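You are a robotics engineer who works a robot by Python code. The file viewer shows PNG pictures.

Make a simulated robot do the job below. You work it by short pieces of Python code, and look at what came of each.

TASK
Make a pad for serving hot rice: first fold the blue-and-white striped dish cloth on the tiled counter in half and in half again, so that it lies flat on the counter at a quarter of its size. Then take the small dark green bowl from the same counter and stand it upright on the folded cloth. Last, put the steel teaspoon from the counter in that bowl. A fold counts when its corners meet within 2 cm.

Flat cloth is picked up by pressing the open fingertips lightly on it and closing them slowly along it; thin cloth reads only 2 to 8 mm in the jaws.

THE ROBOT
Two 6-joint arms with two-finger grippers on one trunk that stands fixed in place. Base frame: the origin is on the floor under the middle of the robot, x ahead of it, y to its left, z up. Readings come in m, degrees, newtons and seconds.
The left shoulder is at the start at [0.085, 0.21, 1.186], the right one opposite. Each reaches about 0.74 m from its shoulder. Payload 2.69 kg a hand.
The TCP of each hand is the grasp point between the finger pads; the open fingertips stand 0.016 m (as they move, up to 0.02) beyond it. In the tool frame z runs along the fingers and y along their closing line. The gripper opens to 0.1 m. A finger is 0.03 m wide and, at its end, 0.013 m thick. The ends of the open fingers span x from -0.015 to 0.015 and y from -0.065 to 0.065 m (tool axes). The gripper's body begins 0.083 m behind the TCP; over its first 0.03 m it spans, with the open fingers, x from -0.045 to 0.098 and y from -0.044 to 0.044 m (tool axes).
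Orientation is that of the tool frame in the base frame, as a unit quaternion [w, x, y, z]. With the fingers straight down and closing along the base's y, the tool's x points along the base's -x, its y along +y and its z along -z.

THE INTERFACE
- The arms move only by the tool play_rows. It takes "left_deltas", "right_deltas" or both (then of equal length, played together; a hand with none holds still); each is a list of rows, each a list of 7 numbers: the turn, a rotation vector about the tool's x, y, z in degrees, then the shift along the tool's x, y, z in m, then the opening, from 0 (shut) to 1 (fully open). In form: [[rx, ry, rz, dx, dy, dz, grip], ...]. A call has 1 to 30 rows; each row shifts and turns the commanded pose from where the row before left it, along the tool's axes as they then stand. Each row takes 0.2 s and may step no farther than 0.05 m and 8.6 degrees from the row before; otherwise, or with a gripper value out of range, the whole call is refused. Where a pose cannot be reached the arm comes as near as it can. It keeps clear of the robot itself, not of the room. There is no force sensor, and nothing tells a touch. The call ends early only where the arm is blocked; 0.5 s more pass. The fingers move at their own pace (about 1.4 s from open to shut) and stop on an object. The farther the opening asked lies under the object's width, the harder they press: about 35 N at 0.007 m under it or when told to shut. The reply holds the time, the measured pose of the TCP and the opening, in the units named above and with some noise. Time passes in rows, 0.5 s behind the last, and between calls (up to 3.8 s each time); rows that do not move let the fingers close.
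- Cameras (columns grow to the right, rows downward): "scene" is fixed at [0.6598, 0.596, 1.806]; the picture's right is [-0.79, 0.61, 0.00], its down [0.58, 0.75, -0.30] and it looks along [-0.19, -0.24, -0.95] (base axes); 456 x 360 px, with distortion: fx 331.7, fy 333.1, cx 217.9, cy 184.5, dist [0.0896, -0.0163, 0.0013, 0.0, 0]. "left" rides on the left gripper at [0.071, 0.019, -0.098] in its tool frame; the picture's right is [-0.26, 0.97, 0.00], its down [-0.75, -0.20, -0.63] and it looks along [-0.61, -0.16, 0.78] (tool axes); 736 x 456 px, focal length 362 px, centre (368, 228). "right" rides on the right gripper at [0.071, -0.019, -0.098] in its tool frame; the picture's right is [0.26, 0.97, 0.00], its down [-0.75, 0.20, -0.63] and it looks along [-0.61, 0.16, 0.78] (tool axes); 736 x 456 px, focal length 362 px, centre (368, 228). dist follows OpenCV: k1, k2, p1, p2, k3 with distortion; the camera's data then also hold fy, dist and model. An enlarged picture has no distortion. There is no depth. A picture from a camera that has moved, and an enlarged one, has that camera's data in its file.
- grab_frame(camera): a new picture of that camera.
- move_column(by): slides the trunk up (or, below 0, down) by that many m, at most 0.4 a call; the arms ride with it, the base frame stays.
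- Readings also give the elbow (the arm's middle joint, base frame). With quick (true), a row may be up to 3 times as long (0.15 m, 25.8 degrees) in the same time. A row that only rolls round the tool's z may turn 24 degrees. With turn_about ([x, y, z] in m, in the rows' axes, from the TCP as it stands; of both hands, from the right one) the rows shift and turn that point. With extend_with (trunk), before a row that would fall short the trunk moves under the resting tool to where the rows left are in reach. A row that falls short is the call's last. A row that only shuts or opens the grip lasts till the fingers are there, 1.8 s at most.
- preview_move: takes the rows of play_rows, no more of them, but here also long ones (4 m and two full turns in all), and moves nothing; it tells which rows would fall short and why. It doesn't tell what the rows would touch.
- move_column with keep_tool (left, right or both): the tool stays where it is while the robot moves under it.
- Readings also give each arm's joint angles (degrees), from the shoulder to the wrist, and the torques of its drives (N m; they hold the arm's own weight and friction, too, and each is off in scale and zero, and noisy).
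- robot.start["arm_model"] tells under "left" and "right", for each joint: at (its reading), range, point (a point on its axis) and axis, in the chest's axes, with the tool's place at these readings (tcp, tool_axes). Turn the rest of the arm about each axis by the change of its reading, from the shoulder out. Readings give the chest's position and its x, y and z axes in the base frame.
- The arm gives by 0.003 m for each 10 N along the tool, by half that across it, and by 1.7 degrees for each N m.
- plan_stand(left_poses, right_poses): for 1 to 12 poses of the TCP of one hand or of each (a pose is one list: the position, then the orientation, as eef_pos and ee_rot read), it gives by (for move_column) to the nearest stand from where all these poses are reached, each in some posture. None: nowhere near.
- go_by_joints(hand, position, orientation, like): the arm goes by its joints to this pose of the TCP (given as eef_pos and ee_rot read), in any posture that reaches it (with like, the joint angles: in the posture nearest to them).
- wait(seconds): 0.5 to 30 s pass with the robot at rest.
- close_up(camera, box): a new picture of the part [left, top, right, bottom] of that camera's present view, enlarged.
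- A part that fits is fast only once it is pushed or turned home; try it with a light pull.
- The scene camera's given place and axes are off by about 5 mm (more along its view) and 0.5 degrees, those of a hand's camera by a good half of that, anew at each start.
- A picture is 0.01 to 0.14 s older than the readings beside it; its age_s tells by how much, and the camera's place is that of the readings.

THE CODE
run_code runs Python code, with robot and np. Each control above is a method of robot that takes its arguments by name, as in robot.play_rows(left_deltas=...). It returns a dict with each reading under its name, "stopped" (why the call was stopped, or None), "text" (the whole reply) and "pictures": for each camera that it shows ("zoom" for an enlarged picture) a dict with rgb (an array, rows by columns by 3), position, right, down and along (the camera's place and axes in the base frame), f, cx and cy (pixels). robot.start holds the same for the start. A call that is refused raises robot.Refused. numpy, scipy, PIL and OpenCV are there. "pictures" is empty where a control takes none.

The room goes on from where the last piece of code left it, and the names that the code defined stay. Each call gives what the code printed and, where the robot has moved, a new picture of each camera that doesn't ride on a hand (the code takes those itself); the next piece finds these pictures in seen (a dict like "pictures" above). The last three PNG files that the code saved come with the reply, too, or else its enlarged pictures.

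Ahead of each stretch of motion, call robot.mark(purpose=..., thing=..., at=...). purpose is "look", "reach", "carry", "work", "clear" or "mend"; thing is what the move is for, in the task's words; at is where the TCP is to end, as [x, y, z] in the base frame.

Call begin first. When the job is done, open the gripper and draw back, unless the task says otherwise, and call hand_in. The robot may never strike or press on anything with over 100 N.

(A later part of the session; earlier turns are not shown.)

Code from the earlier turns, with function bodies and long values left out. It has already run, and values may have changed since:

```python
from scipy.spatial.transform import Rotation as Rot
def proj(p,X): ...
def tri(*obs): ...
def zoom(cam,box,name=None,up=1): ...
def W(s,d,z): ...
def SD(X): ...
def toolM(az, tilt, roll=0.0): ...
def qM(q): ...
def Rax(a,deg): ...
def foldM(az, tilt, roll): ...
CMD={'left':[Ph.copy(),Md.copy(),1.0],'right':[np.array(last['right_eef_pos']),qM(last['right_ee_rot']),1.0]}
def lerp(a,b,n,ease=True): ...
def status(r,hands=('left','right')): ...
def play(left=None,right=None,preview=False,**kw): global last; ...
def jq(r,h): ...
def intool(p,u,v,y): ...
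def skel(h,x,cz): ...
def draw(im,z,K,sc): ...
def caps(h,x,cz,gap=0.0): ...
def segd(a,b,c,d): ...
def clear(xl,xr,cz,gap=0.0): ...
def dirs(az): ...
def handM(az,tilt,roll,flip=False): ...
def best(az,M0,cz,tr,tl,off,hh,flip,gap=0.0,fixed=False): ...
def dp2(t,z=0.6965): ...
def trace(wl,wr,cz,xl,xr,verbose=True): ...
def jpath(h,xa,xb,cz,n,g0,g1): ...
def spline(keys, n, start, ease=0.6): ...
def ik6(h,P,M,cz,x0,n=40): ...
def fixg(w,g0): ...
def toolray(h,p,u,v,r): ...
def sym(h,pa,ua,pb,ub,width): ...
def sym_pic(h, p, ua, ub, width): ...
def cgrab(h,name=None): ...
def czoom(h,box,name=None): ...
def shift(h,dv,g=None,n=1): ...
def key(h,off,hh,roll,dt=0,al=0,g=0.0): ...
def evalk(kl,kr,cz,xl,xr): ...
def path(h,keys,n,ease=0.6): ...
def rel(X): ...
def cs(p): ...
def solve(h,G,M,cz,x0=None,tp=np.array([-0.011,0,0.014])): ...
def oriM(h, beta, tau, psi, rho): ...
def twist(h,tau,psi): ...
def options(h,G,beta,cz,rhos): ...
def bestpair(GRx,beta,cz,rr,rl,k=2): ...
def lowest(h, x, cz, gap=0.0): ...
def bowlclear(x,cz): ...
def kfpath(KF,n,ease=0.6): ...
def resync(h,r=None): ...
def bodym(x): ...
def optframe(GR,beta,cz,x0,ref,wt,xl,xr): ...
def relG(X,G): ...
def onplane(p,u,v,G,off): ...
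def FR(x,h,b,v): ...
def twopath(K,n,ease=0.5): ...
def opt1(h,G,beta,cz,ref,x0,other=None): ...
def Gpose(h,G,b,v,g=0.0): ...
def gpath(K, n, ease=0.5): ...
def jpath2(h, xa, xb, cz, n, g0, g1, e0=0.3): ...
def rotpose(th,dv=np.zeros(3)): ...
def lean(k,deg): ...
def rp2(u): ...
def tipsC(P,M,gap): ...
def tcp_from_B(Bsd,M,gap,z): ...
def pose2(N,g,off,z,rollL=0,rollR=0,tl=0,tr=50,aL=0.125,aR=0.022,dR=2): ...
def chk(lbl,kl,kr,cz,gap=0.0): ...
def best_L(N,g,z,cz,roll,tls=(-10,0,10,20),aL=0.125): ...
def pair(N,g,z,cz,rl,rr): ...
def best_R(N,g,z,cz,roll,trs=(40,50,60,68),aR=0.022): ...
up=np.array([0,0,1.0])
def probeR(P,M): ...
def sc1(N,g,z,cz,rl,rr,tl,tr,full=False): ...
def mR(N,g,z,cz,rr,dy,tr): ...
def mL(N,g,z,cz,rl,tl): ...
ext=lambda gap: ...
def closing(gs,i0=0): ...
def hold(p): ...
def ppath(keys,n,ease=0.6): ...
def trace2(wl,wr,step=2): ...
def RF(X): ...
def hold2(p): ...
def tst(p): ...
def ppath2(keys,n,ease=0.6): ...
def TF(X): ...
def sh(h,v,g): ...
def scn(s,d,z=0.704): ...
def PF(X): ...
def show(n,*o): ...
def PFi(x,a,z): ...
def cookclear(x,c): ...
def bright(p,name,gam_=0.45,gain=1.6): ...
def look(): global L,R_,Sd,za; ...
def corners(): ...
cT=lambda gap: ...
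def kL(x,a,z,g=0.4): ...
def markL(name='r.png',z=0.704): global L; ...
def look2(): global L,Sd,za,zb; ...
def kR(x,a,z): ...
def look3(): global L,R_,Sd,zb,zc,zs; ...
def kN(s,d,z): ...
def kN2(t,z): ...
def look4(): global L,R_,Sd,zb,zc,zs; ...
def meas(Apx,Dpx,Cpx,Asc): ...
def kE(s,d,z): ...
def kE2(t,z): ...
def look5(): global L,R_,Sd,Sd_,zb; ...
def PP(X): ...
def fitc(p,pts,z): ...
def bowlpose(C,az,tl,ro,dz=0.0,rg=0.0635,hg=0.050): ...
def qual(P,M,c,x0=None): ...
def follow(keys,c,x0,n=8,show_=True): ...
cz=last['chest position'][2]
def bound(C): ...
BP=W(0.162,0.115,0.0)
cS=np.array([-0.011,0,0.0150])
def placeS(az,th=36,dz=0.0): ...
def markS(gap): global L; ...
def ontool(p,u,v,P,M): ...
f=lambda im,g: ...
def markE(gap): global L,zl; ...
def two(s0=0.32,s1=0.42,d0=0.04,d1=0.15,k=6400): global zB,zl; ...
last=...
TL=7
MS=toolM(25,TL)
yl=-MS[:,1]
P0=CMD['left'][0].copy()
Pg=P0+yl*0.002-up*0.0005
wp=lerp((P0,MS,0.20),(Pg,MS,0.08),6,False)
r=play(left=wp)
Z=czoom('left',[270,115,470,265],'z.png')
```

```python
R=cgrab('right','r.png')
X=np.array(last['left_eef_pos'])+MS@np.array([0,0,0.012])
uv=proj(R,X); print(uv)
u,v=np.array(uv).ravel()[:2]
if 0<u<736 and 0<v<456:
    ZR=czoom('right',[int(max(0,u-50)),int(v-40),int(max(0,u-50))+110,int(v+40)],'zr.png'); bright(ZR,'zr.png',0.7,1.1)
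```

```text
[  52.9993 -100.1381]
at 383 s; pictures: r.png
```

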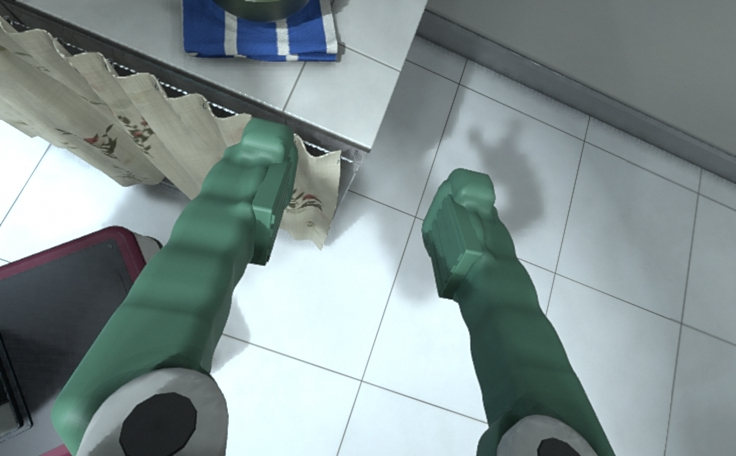

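```python
from scipy.optimize import least_squares
print(Z['rgb'].shape)
pts=np.array([(305,178),(325,158),(360,147),(400,160),(450,203),(520,273),(570,343),(610,413),(632,490),(639,560),(633,630),(605,675),(565,700),(291,215),(290,250)],float)
def ray(p,u,v):
    d=np.array(p['along'])+(u-p['cx'])/p['f']*np.array(p['right'])+(v-p['cy'])/p['f']*np.array(p['down']); return d/np.linalg.norm(d)
C=np.array(Z['position'])
def res(x):
    c=x[:3]; Rm=Rot.from_euler('z',x[3]).as_matrix()@Rot.from_euler('y',x[5]).as_matrix()@Rot.from_euler('x',x[4]).as_matrix()
    out=[]
    for u,v in pts:
        d=ray(Z,u,v); n=Rm[:,2]; t=(c-C)@n/(d@n); q=Rm.T@(C+t*d-c)
        out.append((np.hypot(q[0]/0.024,q[1]/0.015)-1)*20*abs(d@n))
    out.append(x[5]*3)
    return out
Pm=np.array(last['left_eef_pos']); Mm=qM(last['left_ee_rot'])
for roll in (30,50,70):
    s=least_squares(res,np.r_[Pm+Mm@[0,-0.003,0.014],np.radians(20),np.radians(roll),0])
    x=s.x; Rm=Rot.from_euler('z',x[3]).as_matrix()@Rot.from_euler('y',x[5]).as_matrix()@Rot.from_euler('x',x[4]).as_matrix()
    print(SD(x[:3]),np.degrees(x[3:]).round(1),s.cost.round(3),'tool',(Mm.T@(x[:3]-Pm)).round(4),'rims',(Mm.T@(x[:3]+0.015*Rm[:,1]-Pm)).round(4),(Mm.T@(x[:3]-0.015*Rm[:,1]-Pm)).round(4))
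for roll in (-30,-50,-70):
    s=least_squares(res,np.r_[Pm+Mm@[0,-0.003,0.014],np.radians(20),np.radians(roll),0])
    x=s.x; Rm=Rot.from_euler('z',x[3]).as_matrix()@Rot.from_euler('y',x[5]).as_matrix()@Rot.from_euler('x',x[4]).as_matrix()
    print(SD(x[:3]),np.degrees(x[3:]).round(1),s.cost.round(3),'tool',(Mm.T@(x[:3]-Pm)).round(4),'rims',(Mm.T@(x[:3]+0.015*Rm[:,1]-Pm)).round(4),(Mm.T@(x[:3]-0.015*Rm[:,1]-Pm)).round(4))
```

```text
(456, 736, 3)
[0.3474 0.1136 0.7619] [44.  67.5 -4.7] 0.525 tool [ 0.0186  0.0121 -0.0352] rims [ 0.0174  0.0071 -0.0492] [ 0.0198  0.0172 -0.0211]
[0.3474 0.1136 0.7619] [44.  67.5 -4.7] 0.525 tool [ 0.0186  0.0121 -0.0352] rims [ 0.0174  0.0071 -0.0492] [ 0.0198  0.0172 -0.0211]
[0.3341 0.1354 0.83  ] [24.6 93.6  0. ] 0.0 tool [ 0.0519  0.0171 -0.0996] rims [ 0.0537  0.0181 -0.1145] [ 0.05    0.0162 -0.0848]
[0.35   0.1154 0.7649] [ 23.  -43.3  -4.3] 0.315 tool [ 0.0198  0.0091 -0.038 ] rims [ 0.0197 -0.0018 -0.0277] [ 0.0199  0.02   -0.0484]
[0.35   0.1154 0.7649] [ 23.  -43.3  -4.3] 0.315 tool [ 0.0198  0.0091 -0.038 ] rims [ 0.0197 -0.0018 -0.0277] [ 0.0199  0.02   -0.0484]
[0.3388 0.1365 0.8255] [ 13.8 -85.4  -0. ] 0.0 tool [ 0.0507  0.0124 -0.0953] rims [ 0.0491  0.0112 -0.0804] [ 0.0523  0.0136 -0.1102]
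at 383 s; pictures: none, as the robot has not moved
```

```python
pts0=pts.copy(); pts=pts0/1.6
for roll in (30,50,-30,-50):
    s=least_squares(res,np.r_[Pm+Mm@[0,-0.003,0.014],np.radians(20),np.radians(roll),0])
    x=s.x; Rm=Rot.from_euler('z',x[3]).as_matrix()@Rot.from_euler('y',x[5]).as_matrix()@Rot.from_euler('x',x[4]).as_matrix()
    print(SD(x[:3]),np.degrees(x[3:]).round(1),s.cost.round(3),'tool',(Mm.T@(x[:3]-Pm)).round(4),'rims',(Mm.T@(x[:3]+0.015*Rm[:,1]-Pm)).round(4),(Mm.T@(x[:3]-0.015*Rm[:,1]-Pm)).round(4))
```

```text
[0.3719 0.1109 0.7081] [38.7 66.6 -4.8] 0.656 tool [ 0.0012 -0.0099  0.0169] rims [ 0.0003 -0.0154  0.0029] [ 0.002  -0.0044  0.0308]
[0.3719 0.1109 0.7081] [38.7 66.6 -4.8] 0.656 tool [ 0.0012 -0.0099  0.0169] rims [ 0.0003 -0.0154  0.0029] [ 0.002  -0.0044  0.0308]
[0.3722 0.1125 0.7126] [ 22.8 -34.5  -5.4] 0.487 tool [ 0.0032 -0.0108  0.0126] rims [ 0.0034 -0.0231  0.0212] [0.0029 0.0015 0.004 ]
[0.3722 0.1125 0.7126] [ 22.8 -34.5  -5.4] 0.487 tool [ 0.0032 -0.0108  0.0126] rims [ 0.0034 -0.0231  0.0212] [0.0029 0.0015 0.004 ]
at 383 s; pictures: none, as the robot has not moved
```

```python
P0=CMD['left'][0].copy()
wp=lerp((P0,MS,0.08),(P0+yl*0.0015,MS,0.0),5,False)+[(P0+yl*0.0015,MS,0.0)]*6
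r=play(left=wp)
Z=czoom('left',[270,115,470,265],'z.png'); bright(Z,'z.png',0.7,1.1)
L=cgrab('left','a.png')
```

```text
t 386.1 stopped None chest 1.212
left SD [0.3644 0.1064 0.7265] meas-cmd mm [ 1.1 -2.1  1.9] rot [ 0.3  0.1 -0.2] gap 0.0036
    q [8.7, 13.0, 0.0, 85.0, 9.6, -87.1, -153.5] tau [6.21, 3.03, 0.28, 3.19, -0.56, 0.09, 0.02]
at 386 s; pictures: scene, z.png, a.png
```

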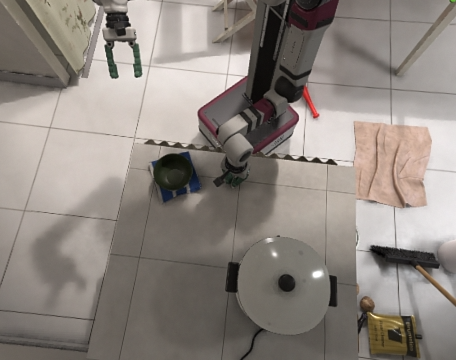

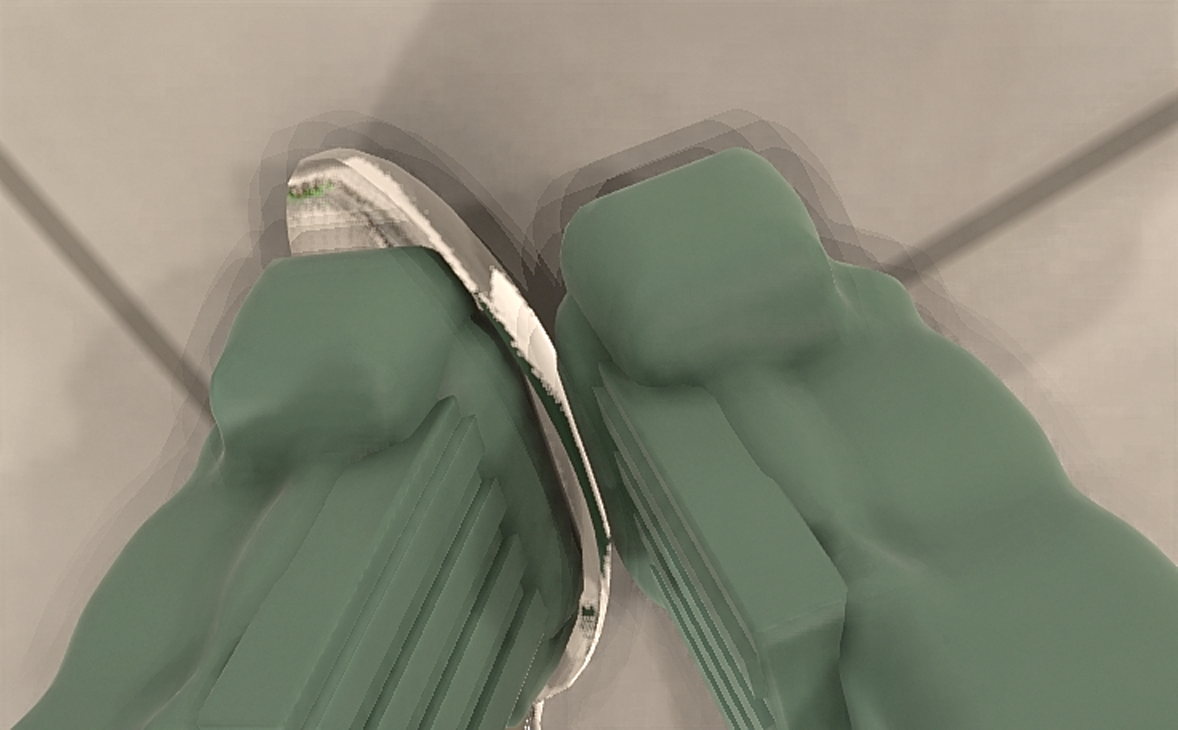

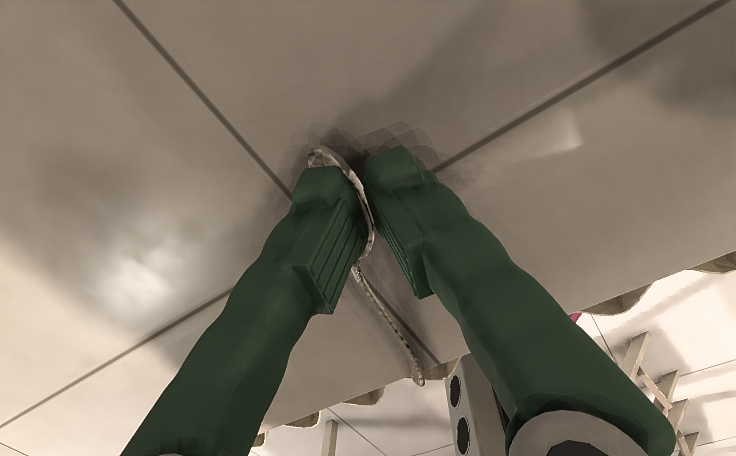

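```python
P0=CMD['left'][0].copy()
P1=P0+up*0.045
robot.mark(purpose='carry',thing='steel teaspoon',at=[float(v) for v in P1])
r=play(left=lerp((P0,MS,0.0),(P1,MS,0.0),7))
Z=czoom('left',[270,115,470,265],'z.png'); bright(Z,'z.png',0.7,1.1)
L=cgrab('left','a.png')
```

```text
t 387.8 stopped None chest 1.211
left SD [0.3644 0.1069 0.7694] meas-cmd mm [ 1.4 -1.7 -0.2] rot [ 0.2  0.1 -0.2] gap 0.0036
    q [8.6, 14.9, 0.0, 95.4, 11.7, -97.2, -151.6] tau [8.15, 3.91, 0.38, 4.12, -0.79, 0.15, 0.07]
at 388 s; pictures: scene, z.png, a.png
```

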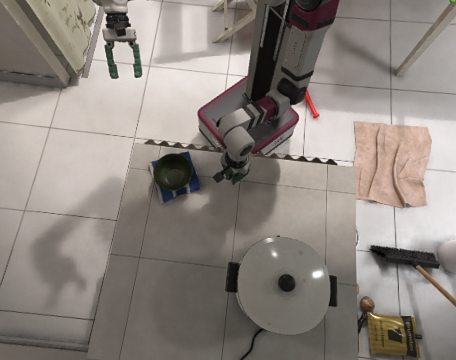

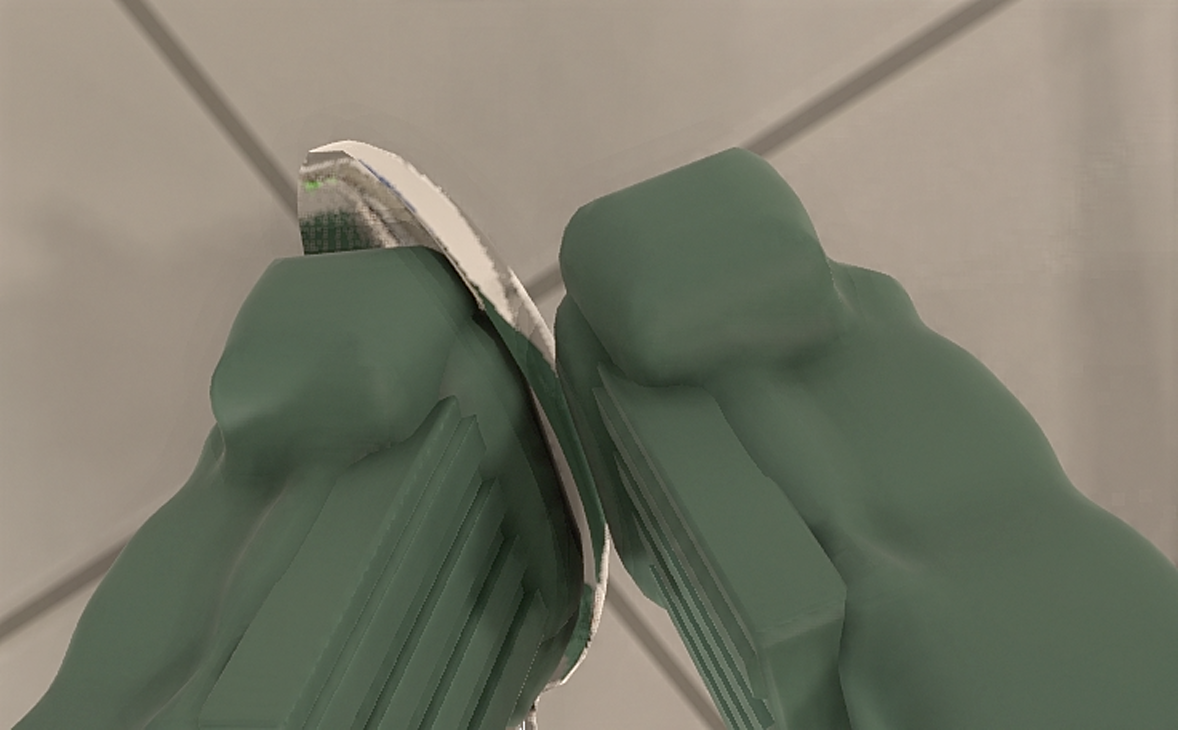

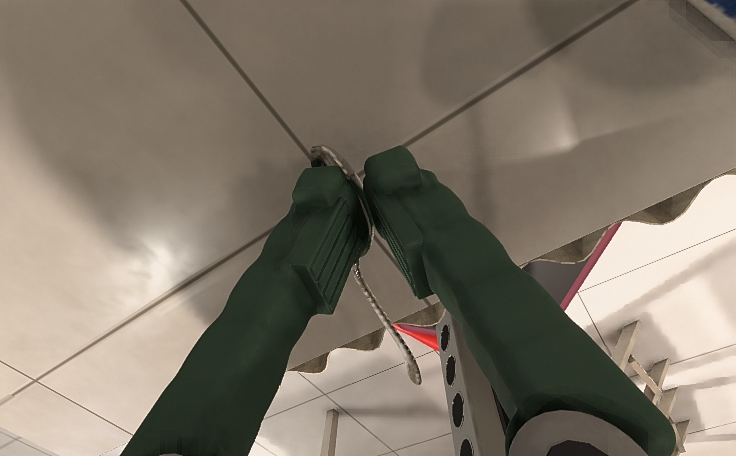

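```python
Pm=np.array(last['left_eef_pos']); Mm=qM(last['left_ee_rot'])
Z2=czoom('left',[300,240,500,400],'z2.png'); bright(Z2,'z2.png',0.7,1.1)
C=np.array(L['position'])
def tl(X): return Mm.T@(X-Pm)
oc=Pm+Mm@np.array([0.002,-0.006,0.013])
for nm,(u,v),dist in (('end',(418,384),0.112),('neck',(357,266),0.030),('mid',(385,320),0.066)):
    d=ray(L,u,v); b=(oc-C)@d; disc=dist**2-(np.linalg.norm(oc-C)**2-b*b)
    print(nm,[tl(C+(b+sg*np.sqrt(max(disc,0)))*d).round(4) for sg in (1,-1)])
print(proj(seen['scene'],oc))
Sd=zoom('scene',[200,140,270,200],'s.png')
print(BP)
```

```text
end [array([-0.1095, -0.0029,  0.0025]), array([ 0.0542,  0.0172, -0.0834])]
neck [array([-0.0273, -0.0122,  0.0116]), array([-0.0002, -0.0036, -0.0168])]
mid [array([-0.0639, -0.0093,  0.011 ]), array([ 0.0161,  0.0076, -0.05  ])]
[233.1921 180.2569]
[0.5528 0.2059 0.    ]
at 388 s; pictures: z2.png, s.png
```

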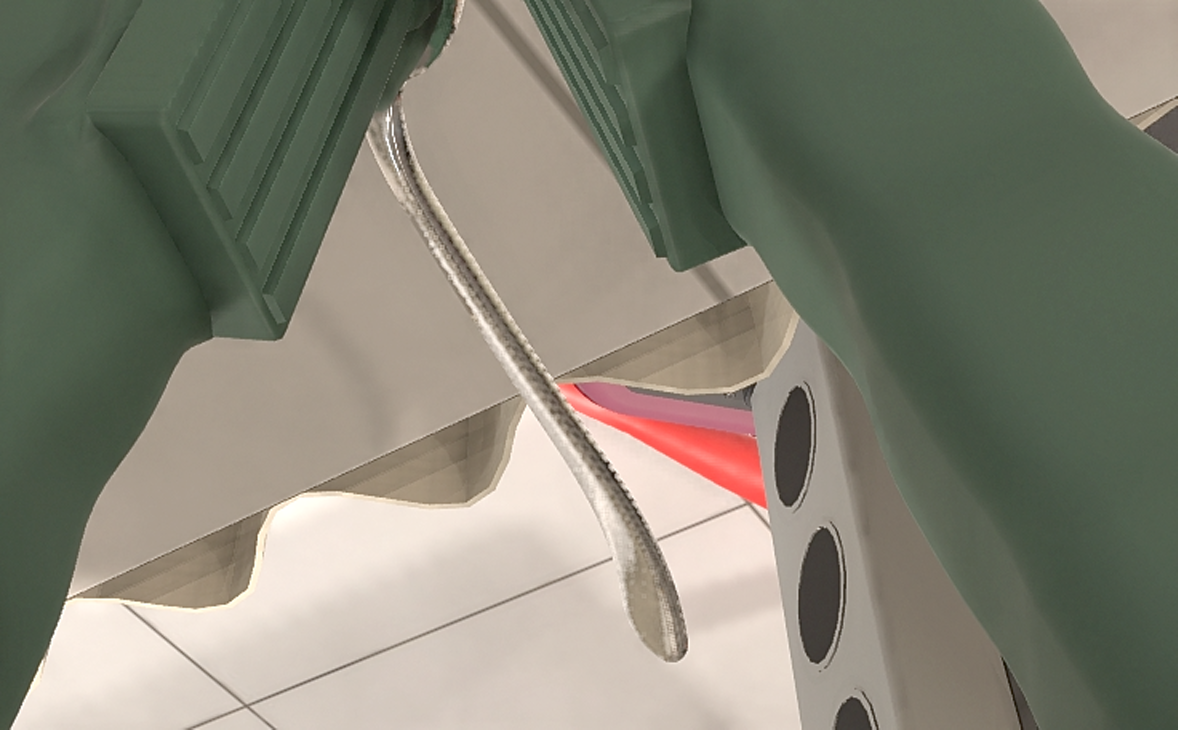

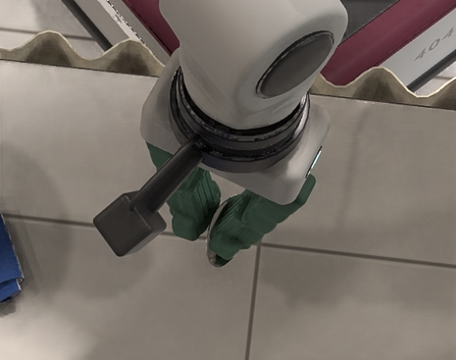

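```python
ocT=np.array([0.002,-0.006,0.013])
# spoon points in tool frame
ro=np.radians(55); wv=np.array([0,np.cos(ro),-np.sin(ro)]); nv=np.array([0,np.sin(ro),np.cos(ro)]); lv=np.array([1,0,0.05]); lv/=np.linalg.norm(lv)
ov=[ocT+r_*(0.024*np.cos(t)*lv+0.015*np.sin(t)*wv)+nv*0.0065*(1-r_*r_) for t in np.linspace(0,6.28,24) for r_ in (1,0.8,0.5)]
hd=[np.array([x_,np.interp(x_,[-0.11,-0.064,-0.027],[-0.003,-0.009,-0.012]),np.interp(x_,[-0.11,-0.064,-0.027],[0.0025,0.011,0.0116])+0.003]) for x_ in np.linspace(-0.11,-0.027,40)]
def fing(gap):
    out=[]
    for sg in (-1,1):
        for xx in (-0.015,0.015):
            for zz,yo in ((0.0165,0.007),(0.010,0.014),(0.0,0.018),(-0.02,0.027),(-0.05,0.04)):
                out.append(np.array([xx,sg*(gap/2+yo),zz]))
    for xx in (-0.045,0.0,0.03,0.06,0.098):
        for yy in (-0.044,0,0.044): out.append(np.array([xx,yy,-0.083]))
    return out
def bdist(X):
    q=X-BP; r_=np.hypot(q[0],q[1]); z=X[2]
    if z>0.768 or r_>0.0655: return np.hypot(r_-0.0645,max(0,z-0.768))-0.001 if z>0.768 else r_-0.0655
    return min(z-0.7125,0.0635-np.hypot(r_,z-0.7692))
def placeO(az,tilt,roll=0,off=0.008,z=0.7305):
    a,_=dirs(az); M=foldM(az,0,roll)
    M=Rax(np.cross(a,up),tilt)@M
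    return BP+a*off+up*z-M@ocT,M
print(np.allclose(placeO(30,-26)[1],toolM(30,-26)))
for tilt in (-22,-26,-30):
  for z in (0.727,0.729,0.731):
    P,M=placeO(120,tilt,0,0.008,z)
    print(tilt,z,[round(1000*min(bdist(P+M@p) for p in S_),1) for S_ in (ov,hd,fing(0.004),fing(0.025))])
x0=jq(last,'left'); print(x0,cz)
for roll in (0,-15,15):
  for az in (-30,0,25,45,60,75,90,100,110,120,135):
    P,M=placeO(az,-26,roll)
    o=follow([tuple(CMD['left']),(P+up*0.09,M,0),(P,M,0)],cz,x0)
    print(roll,az,o[0],o[1])
```

```text
True
-22 0.727 [np.float64(-0.7), np.float64(-1.4), np.float64(6.4), np.float64(4.1)]
-22 0.729 [np.float64(1.3), np.float64(-1.1), np.float64(8.4), np.float64(5.7)]
-22 0.731 [np.float64(3.3), np.float64(-0.8), np.float64(10.4), np.float64(6.3)]
-26 0.727 [np.float64(-1.5), np.float64(-1.7), np.float64(5.7), np.float64(3.6)]
-26 0.729 [np.float64(0.5), np.float64(-1.6), np.float64(7.7), np.float64(4.3)]
-26 0.731 [np.float64(2.5), np.float64(-0.0), np.float64(9.7), np.float64(4.9)]
-30 0.727 [np.float64(-2.2), np.float64(1.9), np.float64(5.0), np.float64(2.2)]
-30 0.729 [np.float64(-0.2), np.float64(3.5), np.float64(7.0), np.float64(2.9)]
-30 0.731 [np.float64(1.8), np.float64(4.9), np.float64(9.0), np.float64(3.4)]
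[   8.6   14.9   95.4   11.7  -97.2 -151.6] 1.2115
0 -30 [[60, 1, 28, 1, -106, 166], [51, -1, 28, -2, -93, 167]] [-0.084, -7.139, 14.973, 0.193, 0.948]
0 0 [[60, 6, 28, 14, -107, -168], [52, 4, 28, 11, -95, -168]] [-0.09, 2.727, 18.868, 0.192, 0.949]
0 25 [[60, 10, 28, 24, -105, -147], [52, 8, 28, 21, -93, -147]] [-0.084, 6.0, 19.353, 0.191, 0.949]
0 45 [[59, 13, 28, 32, -102, -131], [51, 10, 28, 28, -89, -131]] [-0.071, 9.237, 19.67, 0.191, 0.949]
0 60 [[64, 15, 15, 37, -92, -122], [55, 12, 18, 35, -80, -123]] [-0.054, 6.0, 19.858, 0.187, 0.949]
0 75 [[54, 16, 35, 41, -95, -103], [46, 13, 35, 36, -85, -105]] [-0.049, 10.5, 19.997, 0.178, 0.949]
0 90 [[49, 16, 44, 43, -92, -87], [48, 14, 28, 40, -77, -96]] [-0.029, 11.325, 20.082, 0.171, 0.949]
0 100 [[42, 16, 57, 42, -92, -74], [42, 13, 40, 39, -76, -83]] [-0.02, 6.0, 20.106, 0.168, 0.949]
0 110 [[38, 15, 66, 40, -91, -62], [49, 13, 23, 42, -66, -82]] [-0.0, 12.632, 20.103, 0.166, 0.948]
0 120 [[34, 14, 74, 36, -90, -51], [38, 12, 46, 36, -70, -64]] [-0.0, 13.37, 20.072, 0.166, 0.948]
0 135 [[29, 11, 81, 28, -88, -35], [31, 9, 58, 28, -69, -45]] [-0.0, 14.419, 18.594, 0.167, 0.947]
-15 -30 [[60, 6, 28, 15, -110, 165], [53, 4, 28, 12, -98, 166]] [-0.097, -6.589, 19.57, 0.189, 0.95]
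-15 0 [[59, 11, 29, 29, -107, -169], [52, 9, 29, 25, -95, -170]] [-0.089, -1.305, 20.054, 0.189, 0.95]
-15 25 [[56, 15, 33, 39, -103, -147], [48, 12, 33, 35, -91, -149]] [-0.072, 10.107, 20.324, 0.188, 0.95]
-15 45 [[55, 17, 32, 45, -94, -132], [47, 14, 32, 41, -85, -134]] [-0.052, 11.486, 20.433, 0.187, 0.949]
-15 60 [[50, 18, 42, 47, -90, -116], [52, 15, 18, 46, -73, -128]] [-0.03, 6.0, 20.444, 0.18, 0.949]
-15 75 [[39, 17, 62, 45, -90, -95], [52, 15, 15, 49, -65, -118]] [-0.009, 10.555, 20.389, 0.173, 0.948]
-15 90 [[32, 15, 75, 40, -87, -78], [37, 13, 47, 40, -68, -93]] [-0.0, 14.954, 20.265, 0.17, 0.948]
-15 100 [[29, 13, 80, 34, -86, -67], [31, 11, 56, 34, -67, -79]] [-0.0, 15.558, 20.141, 0.17, 0.947]
-15 110 [[26, 10, 85, 27, -84, -57], [27, 8, 63, 27, -65, -67]] [-0.0, 16.178, 17.073, 0.172, 0.946]
-15 120 [[24, 7, 88, 19, -83, -48], [25, 6, 66, 19, -63, -55]] [-0.0, 16.749, 13.471, 0.171, 0.946]
-15 135 [[23, 2, 89, 6, -81, -34], [22, 1, 69, 6, -60, -37]] [-0.0, 17.259, 8.184, 0.17, 0.945]
15 -30 [[57, -5, 28, -15, -100, 166], [57, -7, 8, -17, -73, 171]] [-0.059, -6.753, 10.515, 0.197, 0.946]
15 0 [[59, 0, 28, -1, -107, -167], [51, -1, 28, -4, -94, -166]] [-0.093, 5.092, 14.451, 0.195, 0.948]
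15 25 [[58, 5, 33, 11, -109, -146], [50, 2, 33, 7, -94, -146]] [-0.095, 5.934, 17.64, 0.194, 0.949]
15 45 [[58, 9, 32, 21, -110, -128], [50, 6, 32, 18, -97, -129]] [-0.096, 5.243, 18.894, 0.193, 0.95]
15 60 [[56, 11, 36, 28, -108, -115], [48, 8, 36, 24, -93, -116]] [-0.087, 6.832, 19.253, 0.192, 0.95]
15 75 [[57, 14, 32, 34, -106, -103], [49, 11, 32, 30, -94, -105]] [-0.083, 6.0, 19.577, 0.184, 0.95]
15 90 [[58, 16, 28, 39, -100, -93], [50, 13, 28, 36, -85, -94]] [-0.066, 8.682, 19.86, 0.174, 0.95]
15 100 [[53, 17, 37, 43, -100, -81], [45, 14, 37, 39, -88, -83]] [-0.059, 9.007, 20.025, 0.167, 0.95]
15 110 [[56, 18, 29, 46, -92, -76], [48, 15, 29, 42, -83, -79]] [-0.047, 9.421, 20.168, 0.163, 0.95]
15 120 [[50, 18, 40, 47, -91, -64], [52, 15, 18, 46, -74, -75]] [-0.031, 6.0, 20.289, 0.16, 0.95]
15 135 [[39, 18, 62, 46, -91, -42], [40, 14, 41, 44, -75, -55]] [-0.016, 10.908, 20.426, 0.159, 0.95]
at 388 s; pictures: none, as the robot has not moved
```

```python
AZ=118
PP,MP=placeO(AZ,-27,0,0.008,0.7305)
Ppre=PP+up*0.065
k1=(W(0.285,0.110,0.812),toolM(68,-6),0.0)
wp=spline([k1,(Ppre,MP,0.0)],20,CMD['left'])
x=x0.copy()
for k in wp:
    x,e,ps=ik6('left',k[0],k[1],cz,x,60)
    print(SD(k[0]),x.round(0),round(e,4),round(float(bodym(x)),1),[round(1000*min(bdist(k[0]+k[1]@p) for p in S_)) for S_ in (ov,hd,fing(0.004))])
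pr=play(left=wp+lerp((Ppre,MP,0),(PP,MP,0),6),preview=True)
```

```text
[0.3625 0.1071 0.7729] [   9.   15.   95.   12.  -99. -149.] 0.0 18.6 [129, 156, 107]
[0.357  0.1071 0.7774] [  11.   15.   95.   12. -100. -146.] 0.0 18.8 [125, 150, 103]
[0.3502 0.1071 0.7828] [  13.   15.   94.   12. -103. -142.] 0.0 19.0 [119, 142, 98]
[0.3421 0.1072 0.7888] [  15.   14.   93.   13. -105. -137.] 0.0 19.4 [113, 132, 94]
[0.3331 0.1074 0.795 ] [  17.   14.   91.   14. -107. -131.] 0.0 20.0 [105, 122, 90]
[0.323  0.1078 0.801 ] [  19.   14.   89.   15. -109. -125.] 0.0 20.7 [96, 111, 83]
[0.3121 0.1083 0.8062] [  22.   14.   88.   17. -110. -119.] 0.0 21.5 [87, 99, 73]
[0.3006 0.1089 0.81  ] [  24.   14.   85.   19. -110. -112.] 0.0 22.2 [77, 86, 64]
[0.2884 0.1097 0.8119] [  26.   14.   83.   21. -110. -106.] 0.0 22.8 [67, 73, 54]
[0.276  0.1107 0.812 ] [  28.   14.   81.   23. -108.  -99.] 0.0 23.3 [55, 60, 45]
[0.2632 0.1119 0.812 ] [  29.   15.   78.   25. -107.  -93.] 0.0 23.8 [43, 48, 35]
[0.2504 0.1132 0.8119] [  30.   15.   76.   27. -105.  -87.] 0.0 24.3 [33, 40, 30]
[0.2378 0.1147 0.8117] [  31.   15.   74.   29. -102.  -82.] 0.0 24.8 [25, 35, 27]
[0.2255 0.1163 0.8114] [  32.   15.   72.   31. -100.  -77.] 0.0 25.1 [18, 37, 23]
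[0.2138 0.1178 0.8109] [ 33.  15.  71.  33. -97. -72.] 0.0 25.3 [14, 43, 21]
[0.2029 0.1194 0.8104] [ 33.  15.  70.  35. -94. -68.] 0.0 25.4 [16, 51, 24]
[0.193  0.1209 0.8098] [ 34.  15.  69.  36. -91. -64.] 0.0 25.3 [21, 58, 30]
[0.1843 0.1222 0.8091] [ 34.  14.  68.  36. -89. -61.] 0.0 25.2 [27, 58, 36]
[0.1772 0.1234 0.8085] [ 34.  14.  67.  37. -87. -58.] 0.0 25.0 [33, 57, 40]
[0.1718 0.1243 0.808 ] [ 34.  14.  67.  37. -85. -57.] 0.0 24.8 [38, 55, 41]
every row is in reach
at 388 s; pictures: scene
```

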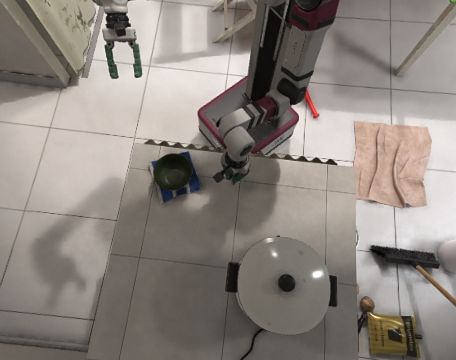

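```python
Ppre=PP+up*0.076
k1=(W(0.275,0.112,0.815),toolM(74,-4),0.0)
wp=spline([k1,(Ppre,MP,0.0)],22,CMD['left'])
x=x0.copy(); mm=[]
for k in wp:
    x,e,ps=ik6('left',k[0],k[1],cz,x,60)
    mm.append([e,x[4],min(bdist(k[0]+k[1]@p) for p in ov+hd+fing(0.004))])
mm=np.array(mm); print(mm[:,0].max(),mm[:,1].min(),mm[:,2].min())
pr=play(left=wp,preview=True)
if 'every row' in pr['text'] and mm[:,1].min()>-113 and mm[:,2].min()>0.018:
    robot.mark(purpose='carry',thing='steel teaspoon',at=[float(v) for v in PP])
    r=play(left=wp)
    L=cgrab('left','a.png'); bright(L,'a.png',0.7,1.1)
    Sd=zoom('scene',[134,138,214,210],'s.png')
```

```text
7.089200017850004e-07 -109.16384631223836 0.022194058709744613
every row is in reach
t 392.7 stopped None chest 1.211
left SD [0.17   0.1246 0.818 ] meas-cmd mm [ 1.5 -1.1 -1. ] rot [ 0.1 -0.   0.3] gap 0.0036
    q [34.2, 14.1, 0.0, 68.9, 37.5, -87.0, -55.3] tau [13.08, 3.79, 0.36, 5.11, -0.22, 0.44, -0.02]
at 393 s; pictures: scene, a.png, s.png
```

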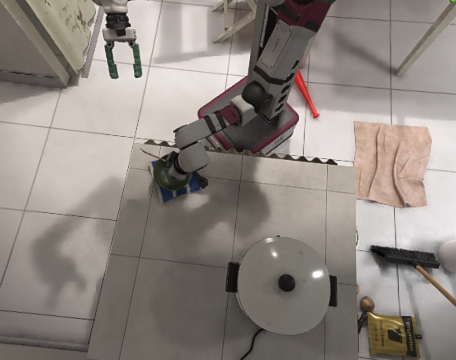

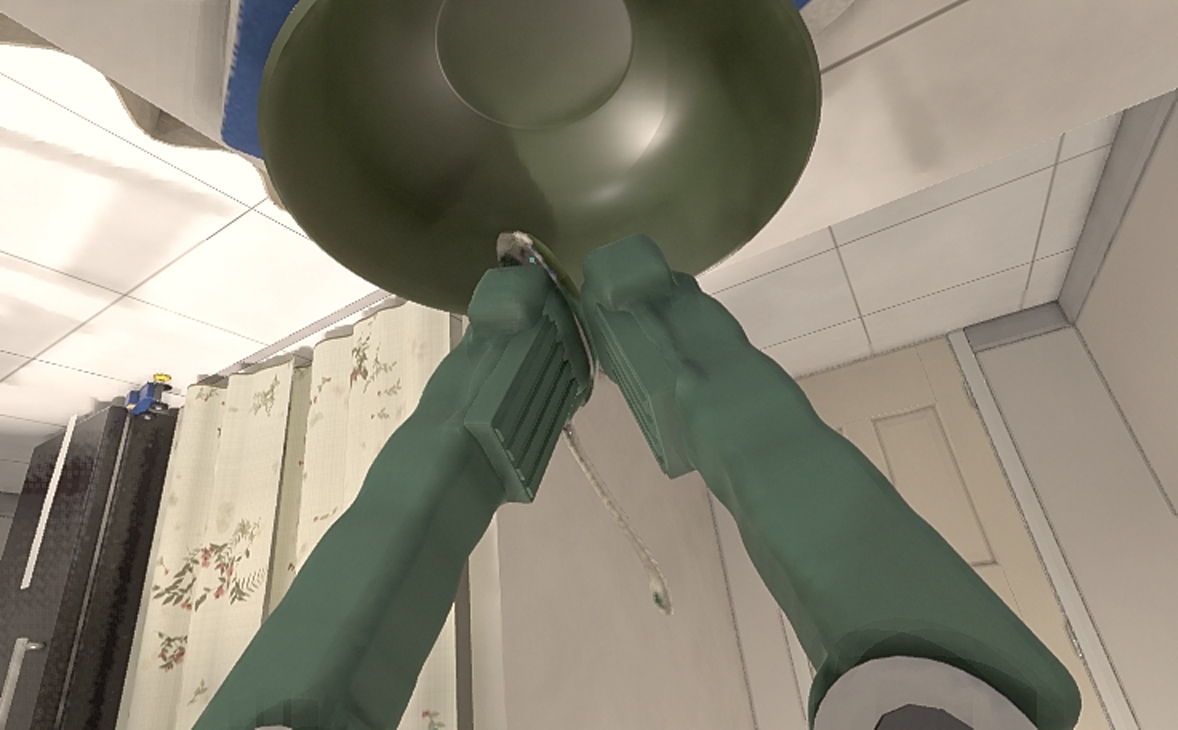

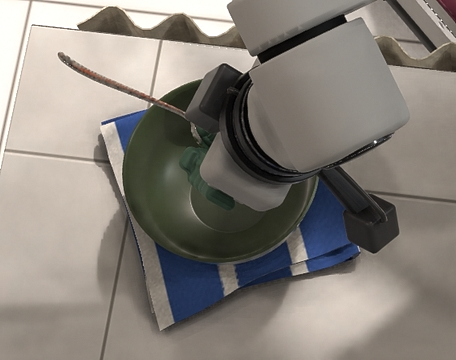

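```python
Pm=np.array(last['left_eef_pos']); Mm=qM(last['left_ee_rot'])
rim=np.array([(297,5),(270,55),(259,110),(266,165),(290,215),(340,262),(400,295),(460,314),(700,274),(750,240),(795,185),(818,120),(818,55),(797,5)])/1.6
bot=np.array([(442,3),(436,40),(447,80),(480,113),(530,129),(580,119),(618,85),(633,40),(625,3)])/1.6
for nm,pp,zs in (('rim',rim,(0.766,0.768,0.770)),('bot',bot,(0.710,0.7125,0.715))):
    for z in zs:
        X=np.array([np.array(L['position'])+ray(L,u,v)*(z-L['position'][2])/ray(L,u,v)[2] for u,v in pp]); S_=np.array([SD(x_) for x_ in X])[:,:2]
        A=np.c_[2*S_,np.ones(len(S_))]; c=np.linalg.lstsq(A,(S_**2).sum(1),rcond=None)[0]; print(nm,z,c[:2].round(4),np.sqrt(c[2]+c[:2]@c[:2]).round(4))
E=tri((L,668/1.6,612/1.6),(cs(Sd),59,54)); print(E)
E=E[0] if isinstance(E,tuple) else E
print('end in tool',(Mm.T@(np.array(E)-Pm)).round(4))
```

```text
rim 0.766 [0.1637 0.1187] 0.0656
rim 0.768 [0.1657 0.1198] 0.0643
rim 0.77 [0.1677 0.1209] 0.063
bot 0.71 [0.1612 0.117 ] 0.0291
bot 0.7125 [0.1629 0.1179] 0.0287
bot 0.715 [0.1645 0.1188] 0.0282
Traceback (most recent call last):
  File "code212", line 8, in <module>
    E=tri((L,668/1.6,612/1.6),(cs(Sd),59,54)); print(E)
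  File "code2", line 24, in tri
    o,d=ray(p,u,v);M=np.eye(3)-np.outer(d,d);A+=M;b+=M@o;R.append((o,M))
    ^^^
ValueError: too many values to unpack (expected 2)
at 393 s; pictures: none, as the robot has not moved
```

```python
rayd=ray
def ray(p,u,v):
    return np.array(p['position']),rayd(p,u,v)
E=tri((L,668/1.6,612/1.6),(cs(Sd),59,54)); print(E)
E=E[0] if isinstance(E,tuple) else E
print('end in tool',(Mm.T@(np.array(E)-Pm)).round(4))
for nm,(u,v) in (('mid',(125,91)),('neck',(183,113))):
    o,d=ray(cs(Sd),u,v)
    best=None
    for t in np.linspace(0.9,1.2,601):
        X=o+t*d; uv=np.array(proj(L,X)).ravel()*1.6
        a_,b_=np.array([568,428.]),np.array([660,590.]); n_=np.array([b_[1]-a_[1],a_[0]-b_[0]]); n_/=np.linalg.norm(n_)
        e=abs((uv-a_)@n_)
        if 400<uv[1]<620 and (best is None or e<best[0]): best=(e,uv,Mm.T@(X-Pm))
    print(nm,best)
```

```text
(array([0.6007, 0.122 , 0.8658]), [0.0007, 0.0007])
end in tool [-0.1171 -0.0033  0.0061]
mid (np.float64(0.006456322519738026), array([637.8595, 551.0265]), array([-0.0719, -0.0038,  0.0013]))
neck (np.float64(0.03552890901859448), array([553.7602, 402.8536]), array([-0.0304, -0.0169,  0.0231]))
at 393 s; pictures: none, as the robot has not moved
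```

```python
BP=W(0.1635,0.1175,0)
PP,MP=placeO(AZ,-29,0,0.007,0.7312)
print([round(1000*min(bdist(PP+MP@p) for p in S_),1) for S_ in (ov,hd,fing(0.004),fing(0.022))])
wp=lerp(tuple(CMD['left']),(PP,MP,0.0),11)
pr=play(left=wp,preview=True)
if 'every row' in pr['text']:
    r=play(left=wp)
    L=cgrab('left','a.png'); bright(L,'a.png',0.7,1.1)
    Z=czoom('left',[270,115,500,405],'z.png'); bright(Z,'z.png',0.6,1.2)
    Sd=zoom('scene',[134,138,214,210],'s.png')
```

```text
[np.float64(2.2), np.float64(3.1), np.float64(9.3), np.float64(5.6)]
every row is in reach
t 395.4 stopped None chest 1.211
left SD [0.172  0.1279 0.7446] meas-cmd mm [1.5 0.4 1.1] rot [-0.1 -0.3  0. ] gap 0.0036
    q [38.8, 13.2, 0.0, 42.7, 41.6, -68.6, -69.0] tau [12.68, 3.37, 0.28, 4.62, -0.33, 0.2, 0.07]
at 395 s; pictures: scene, a.png, z.png, s.png
```

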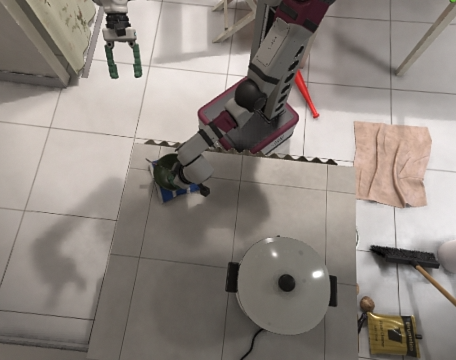

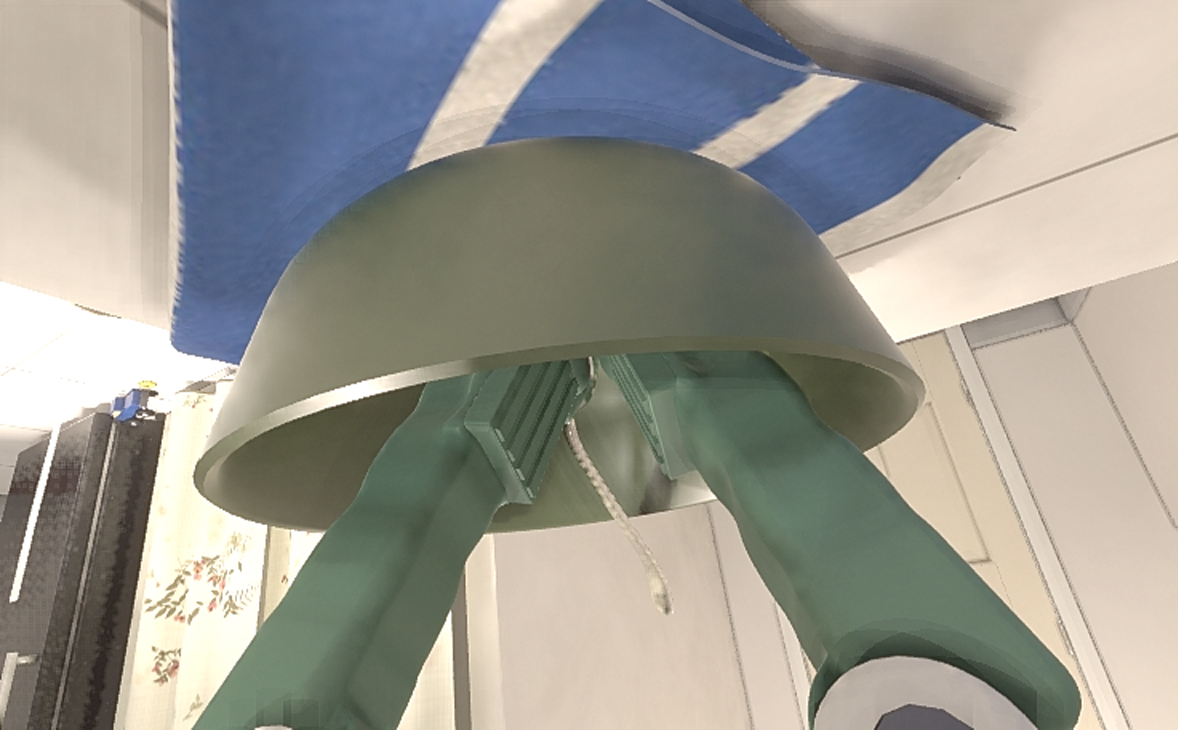

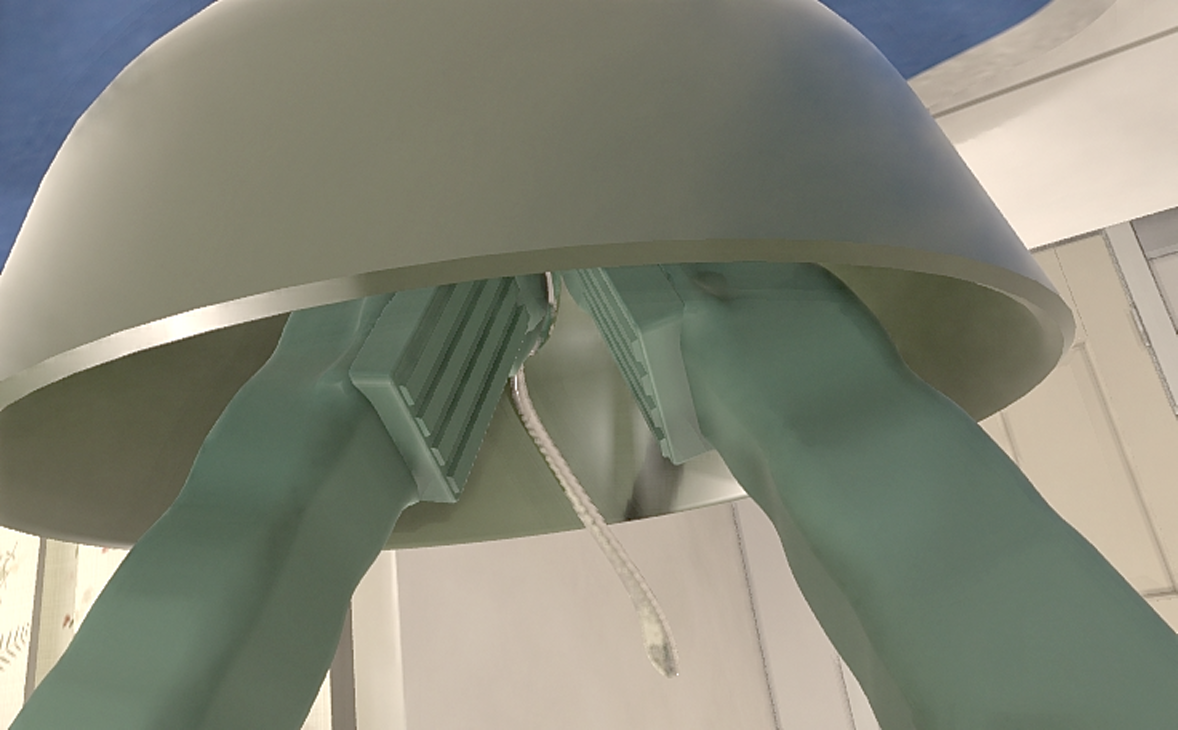

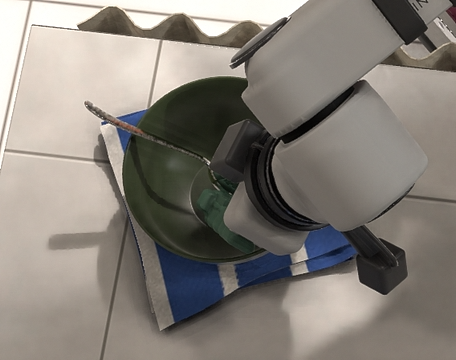

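```python
P2=PP-up*0.0025
wp=[(PP-up*0.0015,MP,0.0),(P2,MP,0.0)]
r=play(left=wp)
robot.mark(purpose='clear',thing='steel teaspoon',at=[float(v) for v in P2])
r=play(left=lerp((P2,MP,0.0),(P2,MP,0.20),5,False)+[(P2,MP,0.20)]*2)
L=cgrab('left','a.png'); bright(L,'a.png',0.7,1.1)
Z=czoom('left',[270,115,500,405],'z.png'); bright(Z,'z.png',0.6,1.2)
Sd=zoom('scene',[134,138,214,210],'s.png')
```

```text
t 396.0 stopped None chest 1.211
left SD [0.1716 0.1272 0.7399] meas-cmd mm [ 1.3 -0.4 -1.1] rot [-0.1  0.  -0. ] gap 0.0036
    q [39.2, 13.1, 0.0, 41.1, 41.8, -67.6, -69.7] tau [12.99, 3.46, 0.15, 4.04, -0.31, 0.3, -0.03]
t 397.8 stopped None chest 1.211
left SD [0.1714 0.1274 0.7398] meas-cmd mm [ 1.6 -0.4 -1.2] rot [-0.1  0.  -0. ] gap 0.0196
    q [39.5, 13.1, 0.0, 40.6, 41.9, -67.4, -69.9] tau [13.07, 3.79, 0.27, 4.35, -0.24, 0.21, 0.02]
at 398 s; pictures: scene, a.png, z.png, s.png
```

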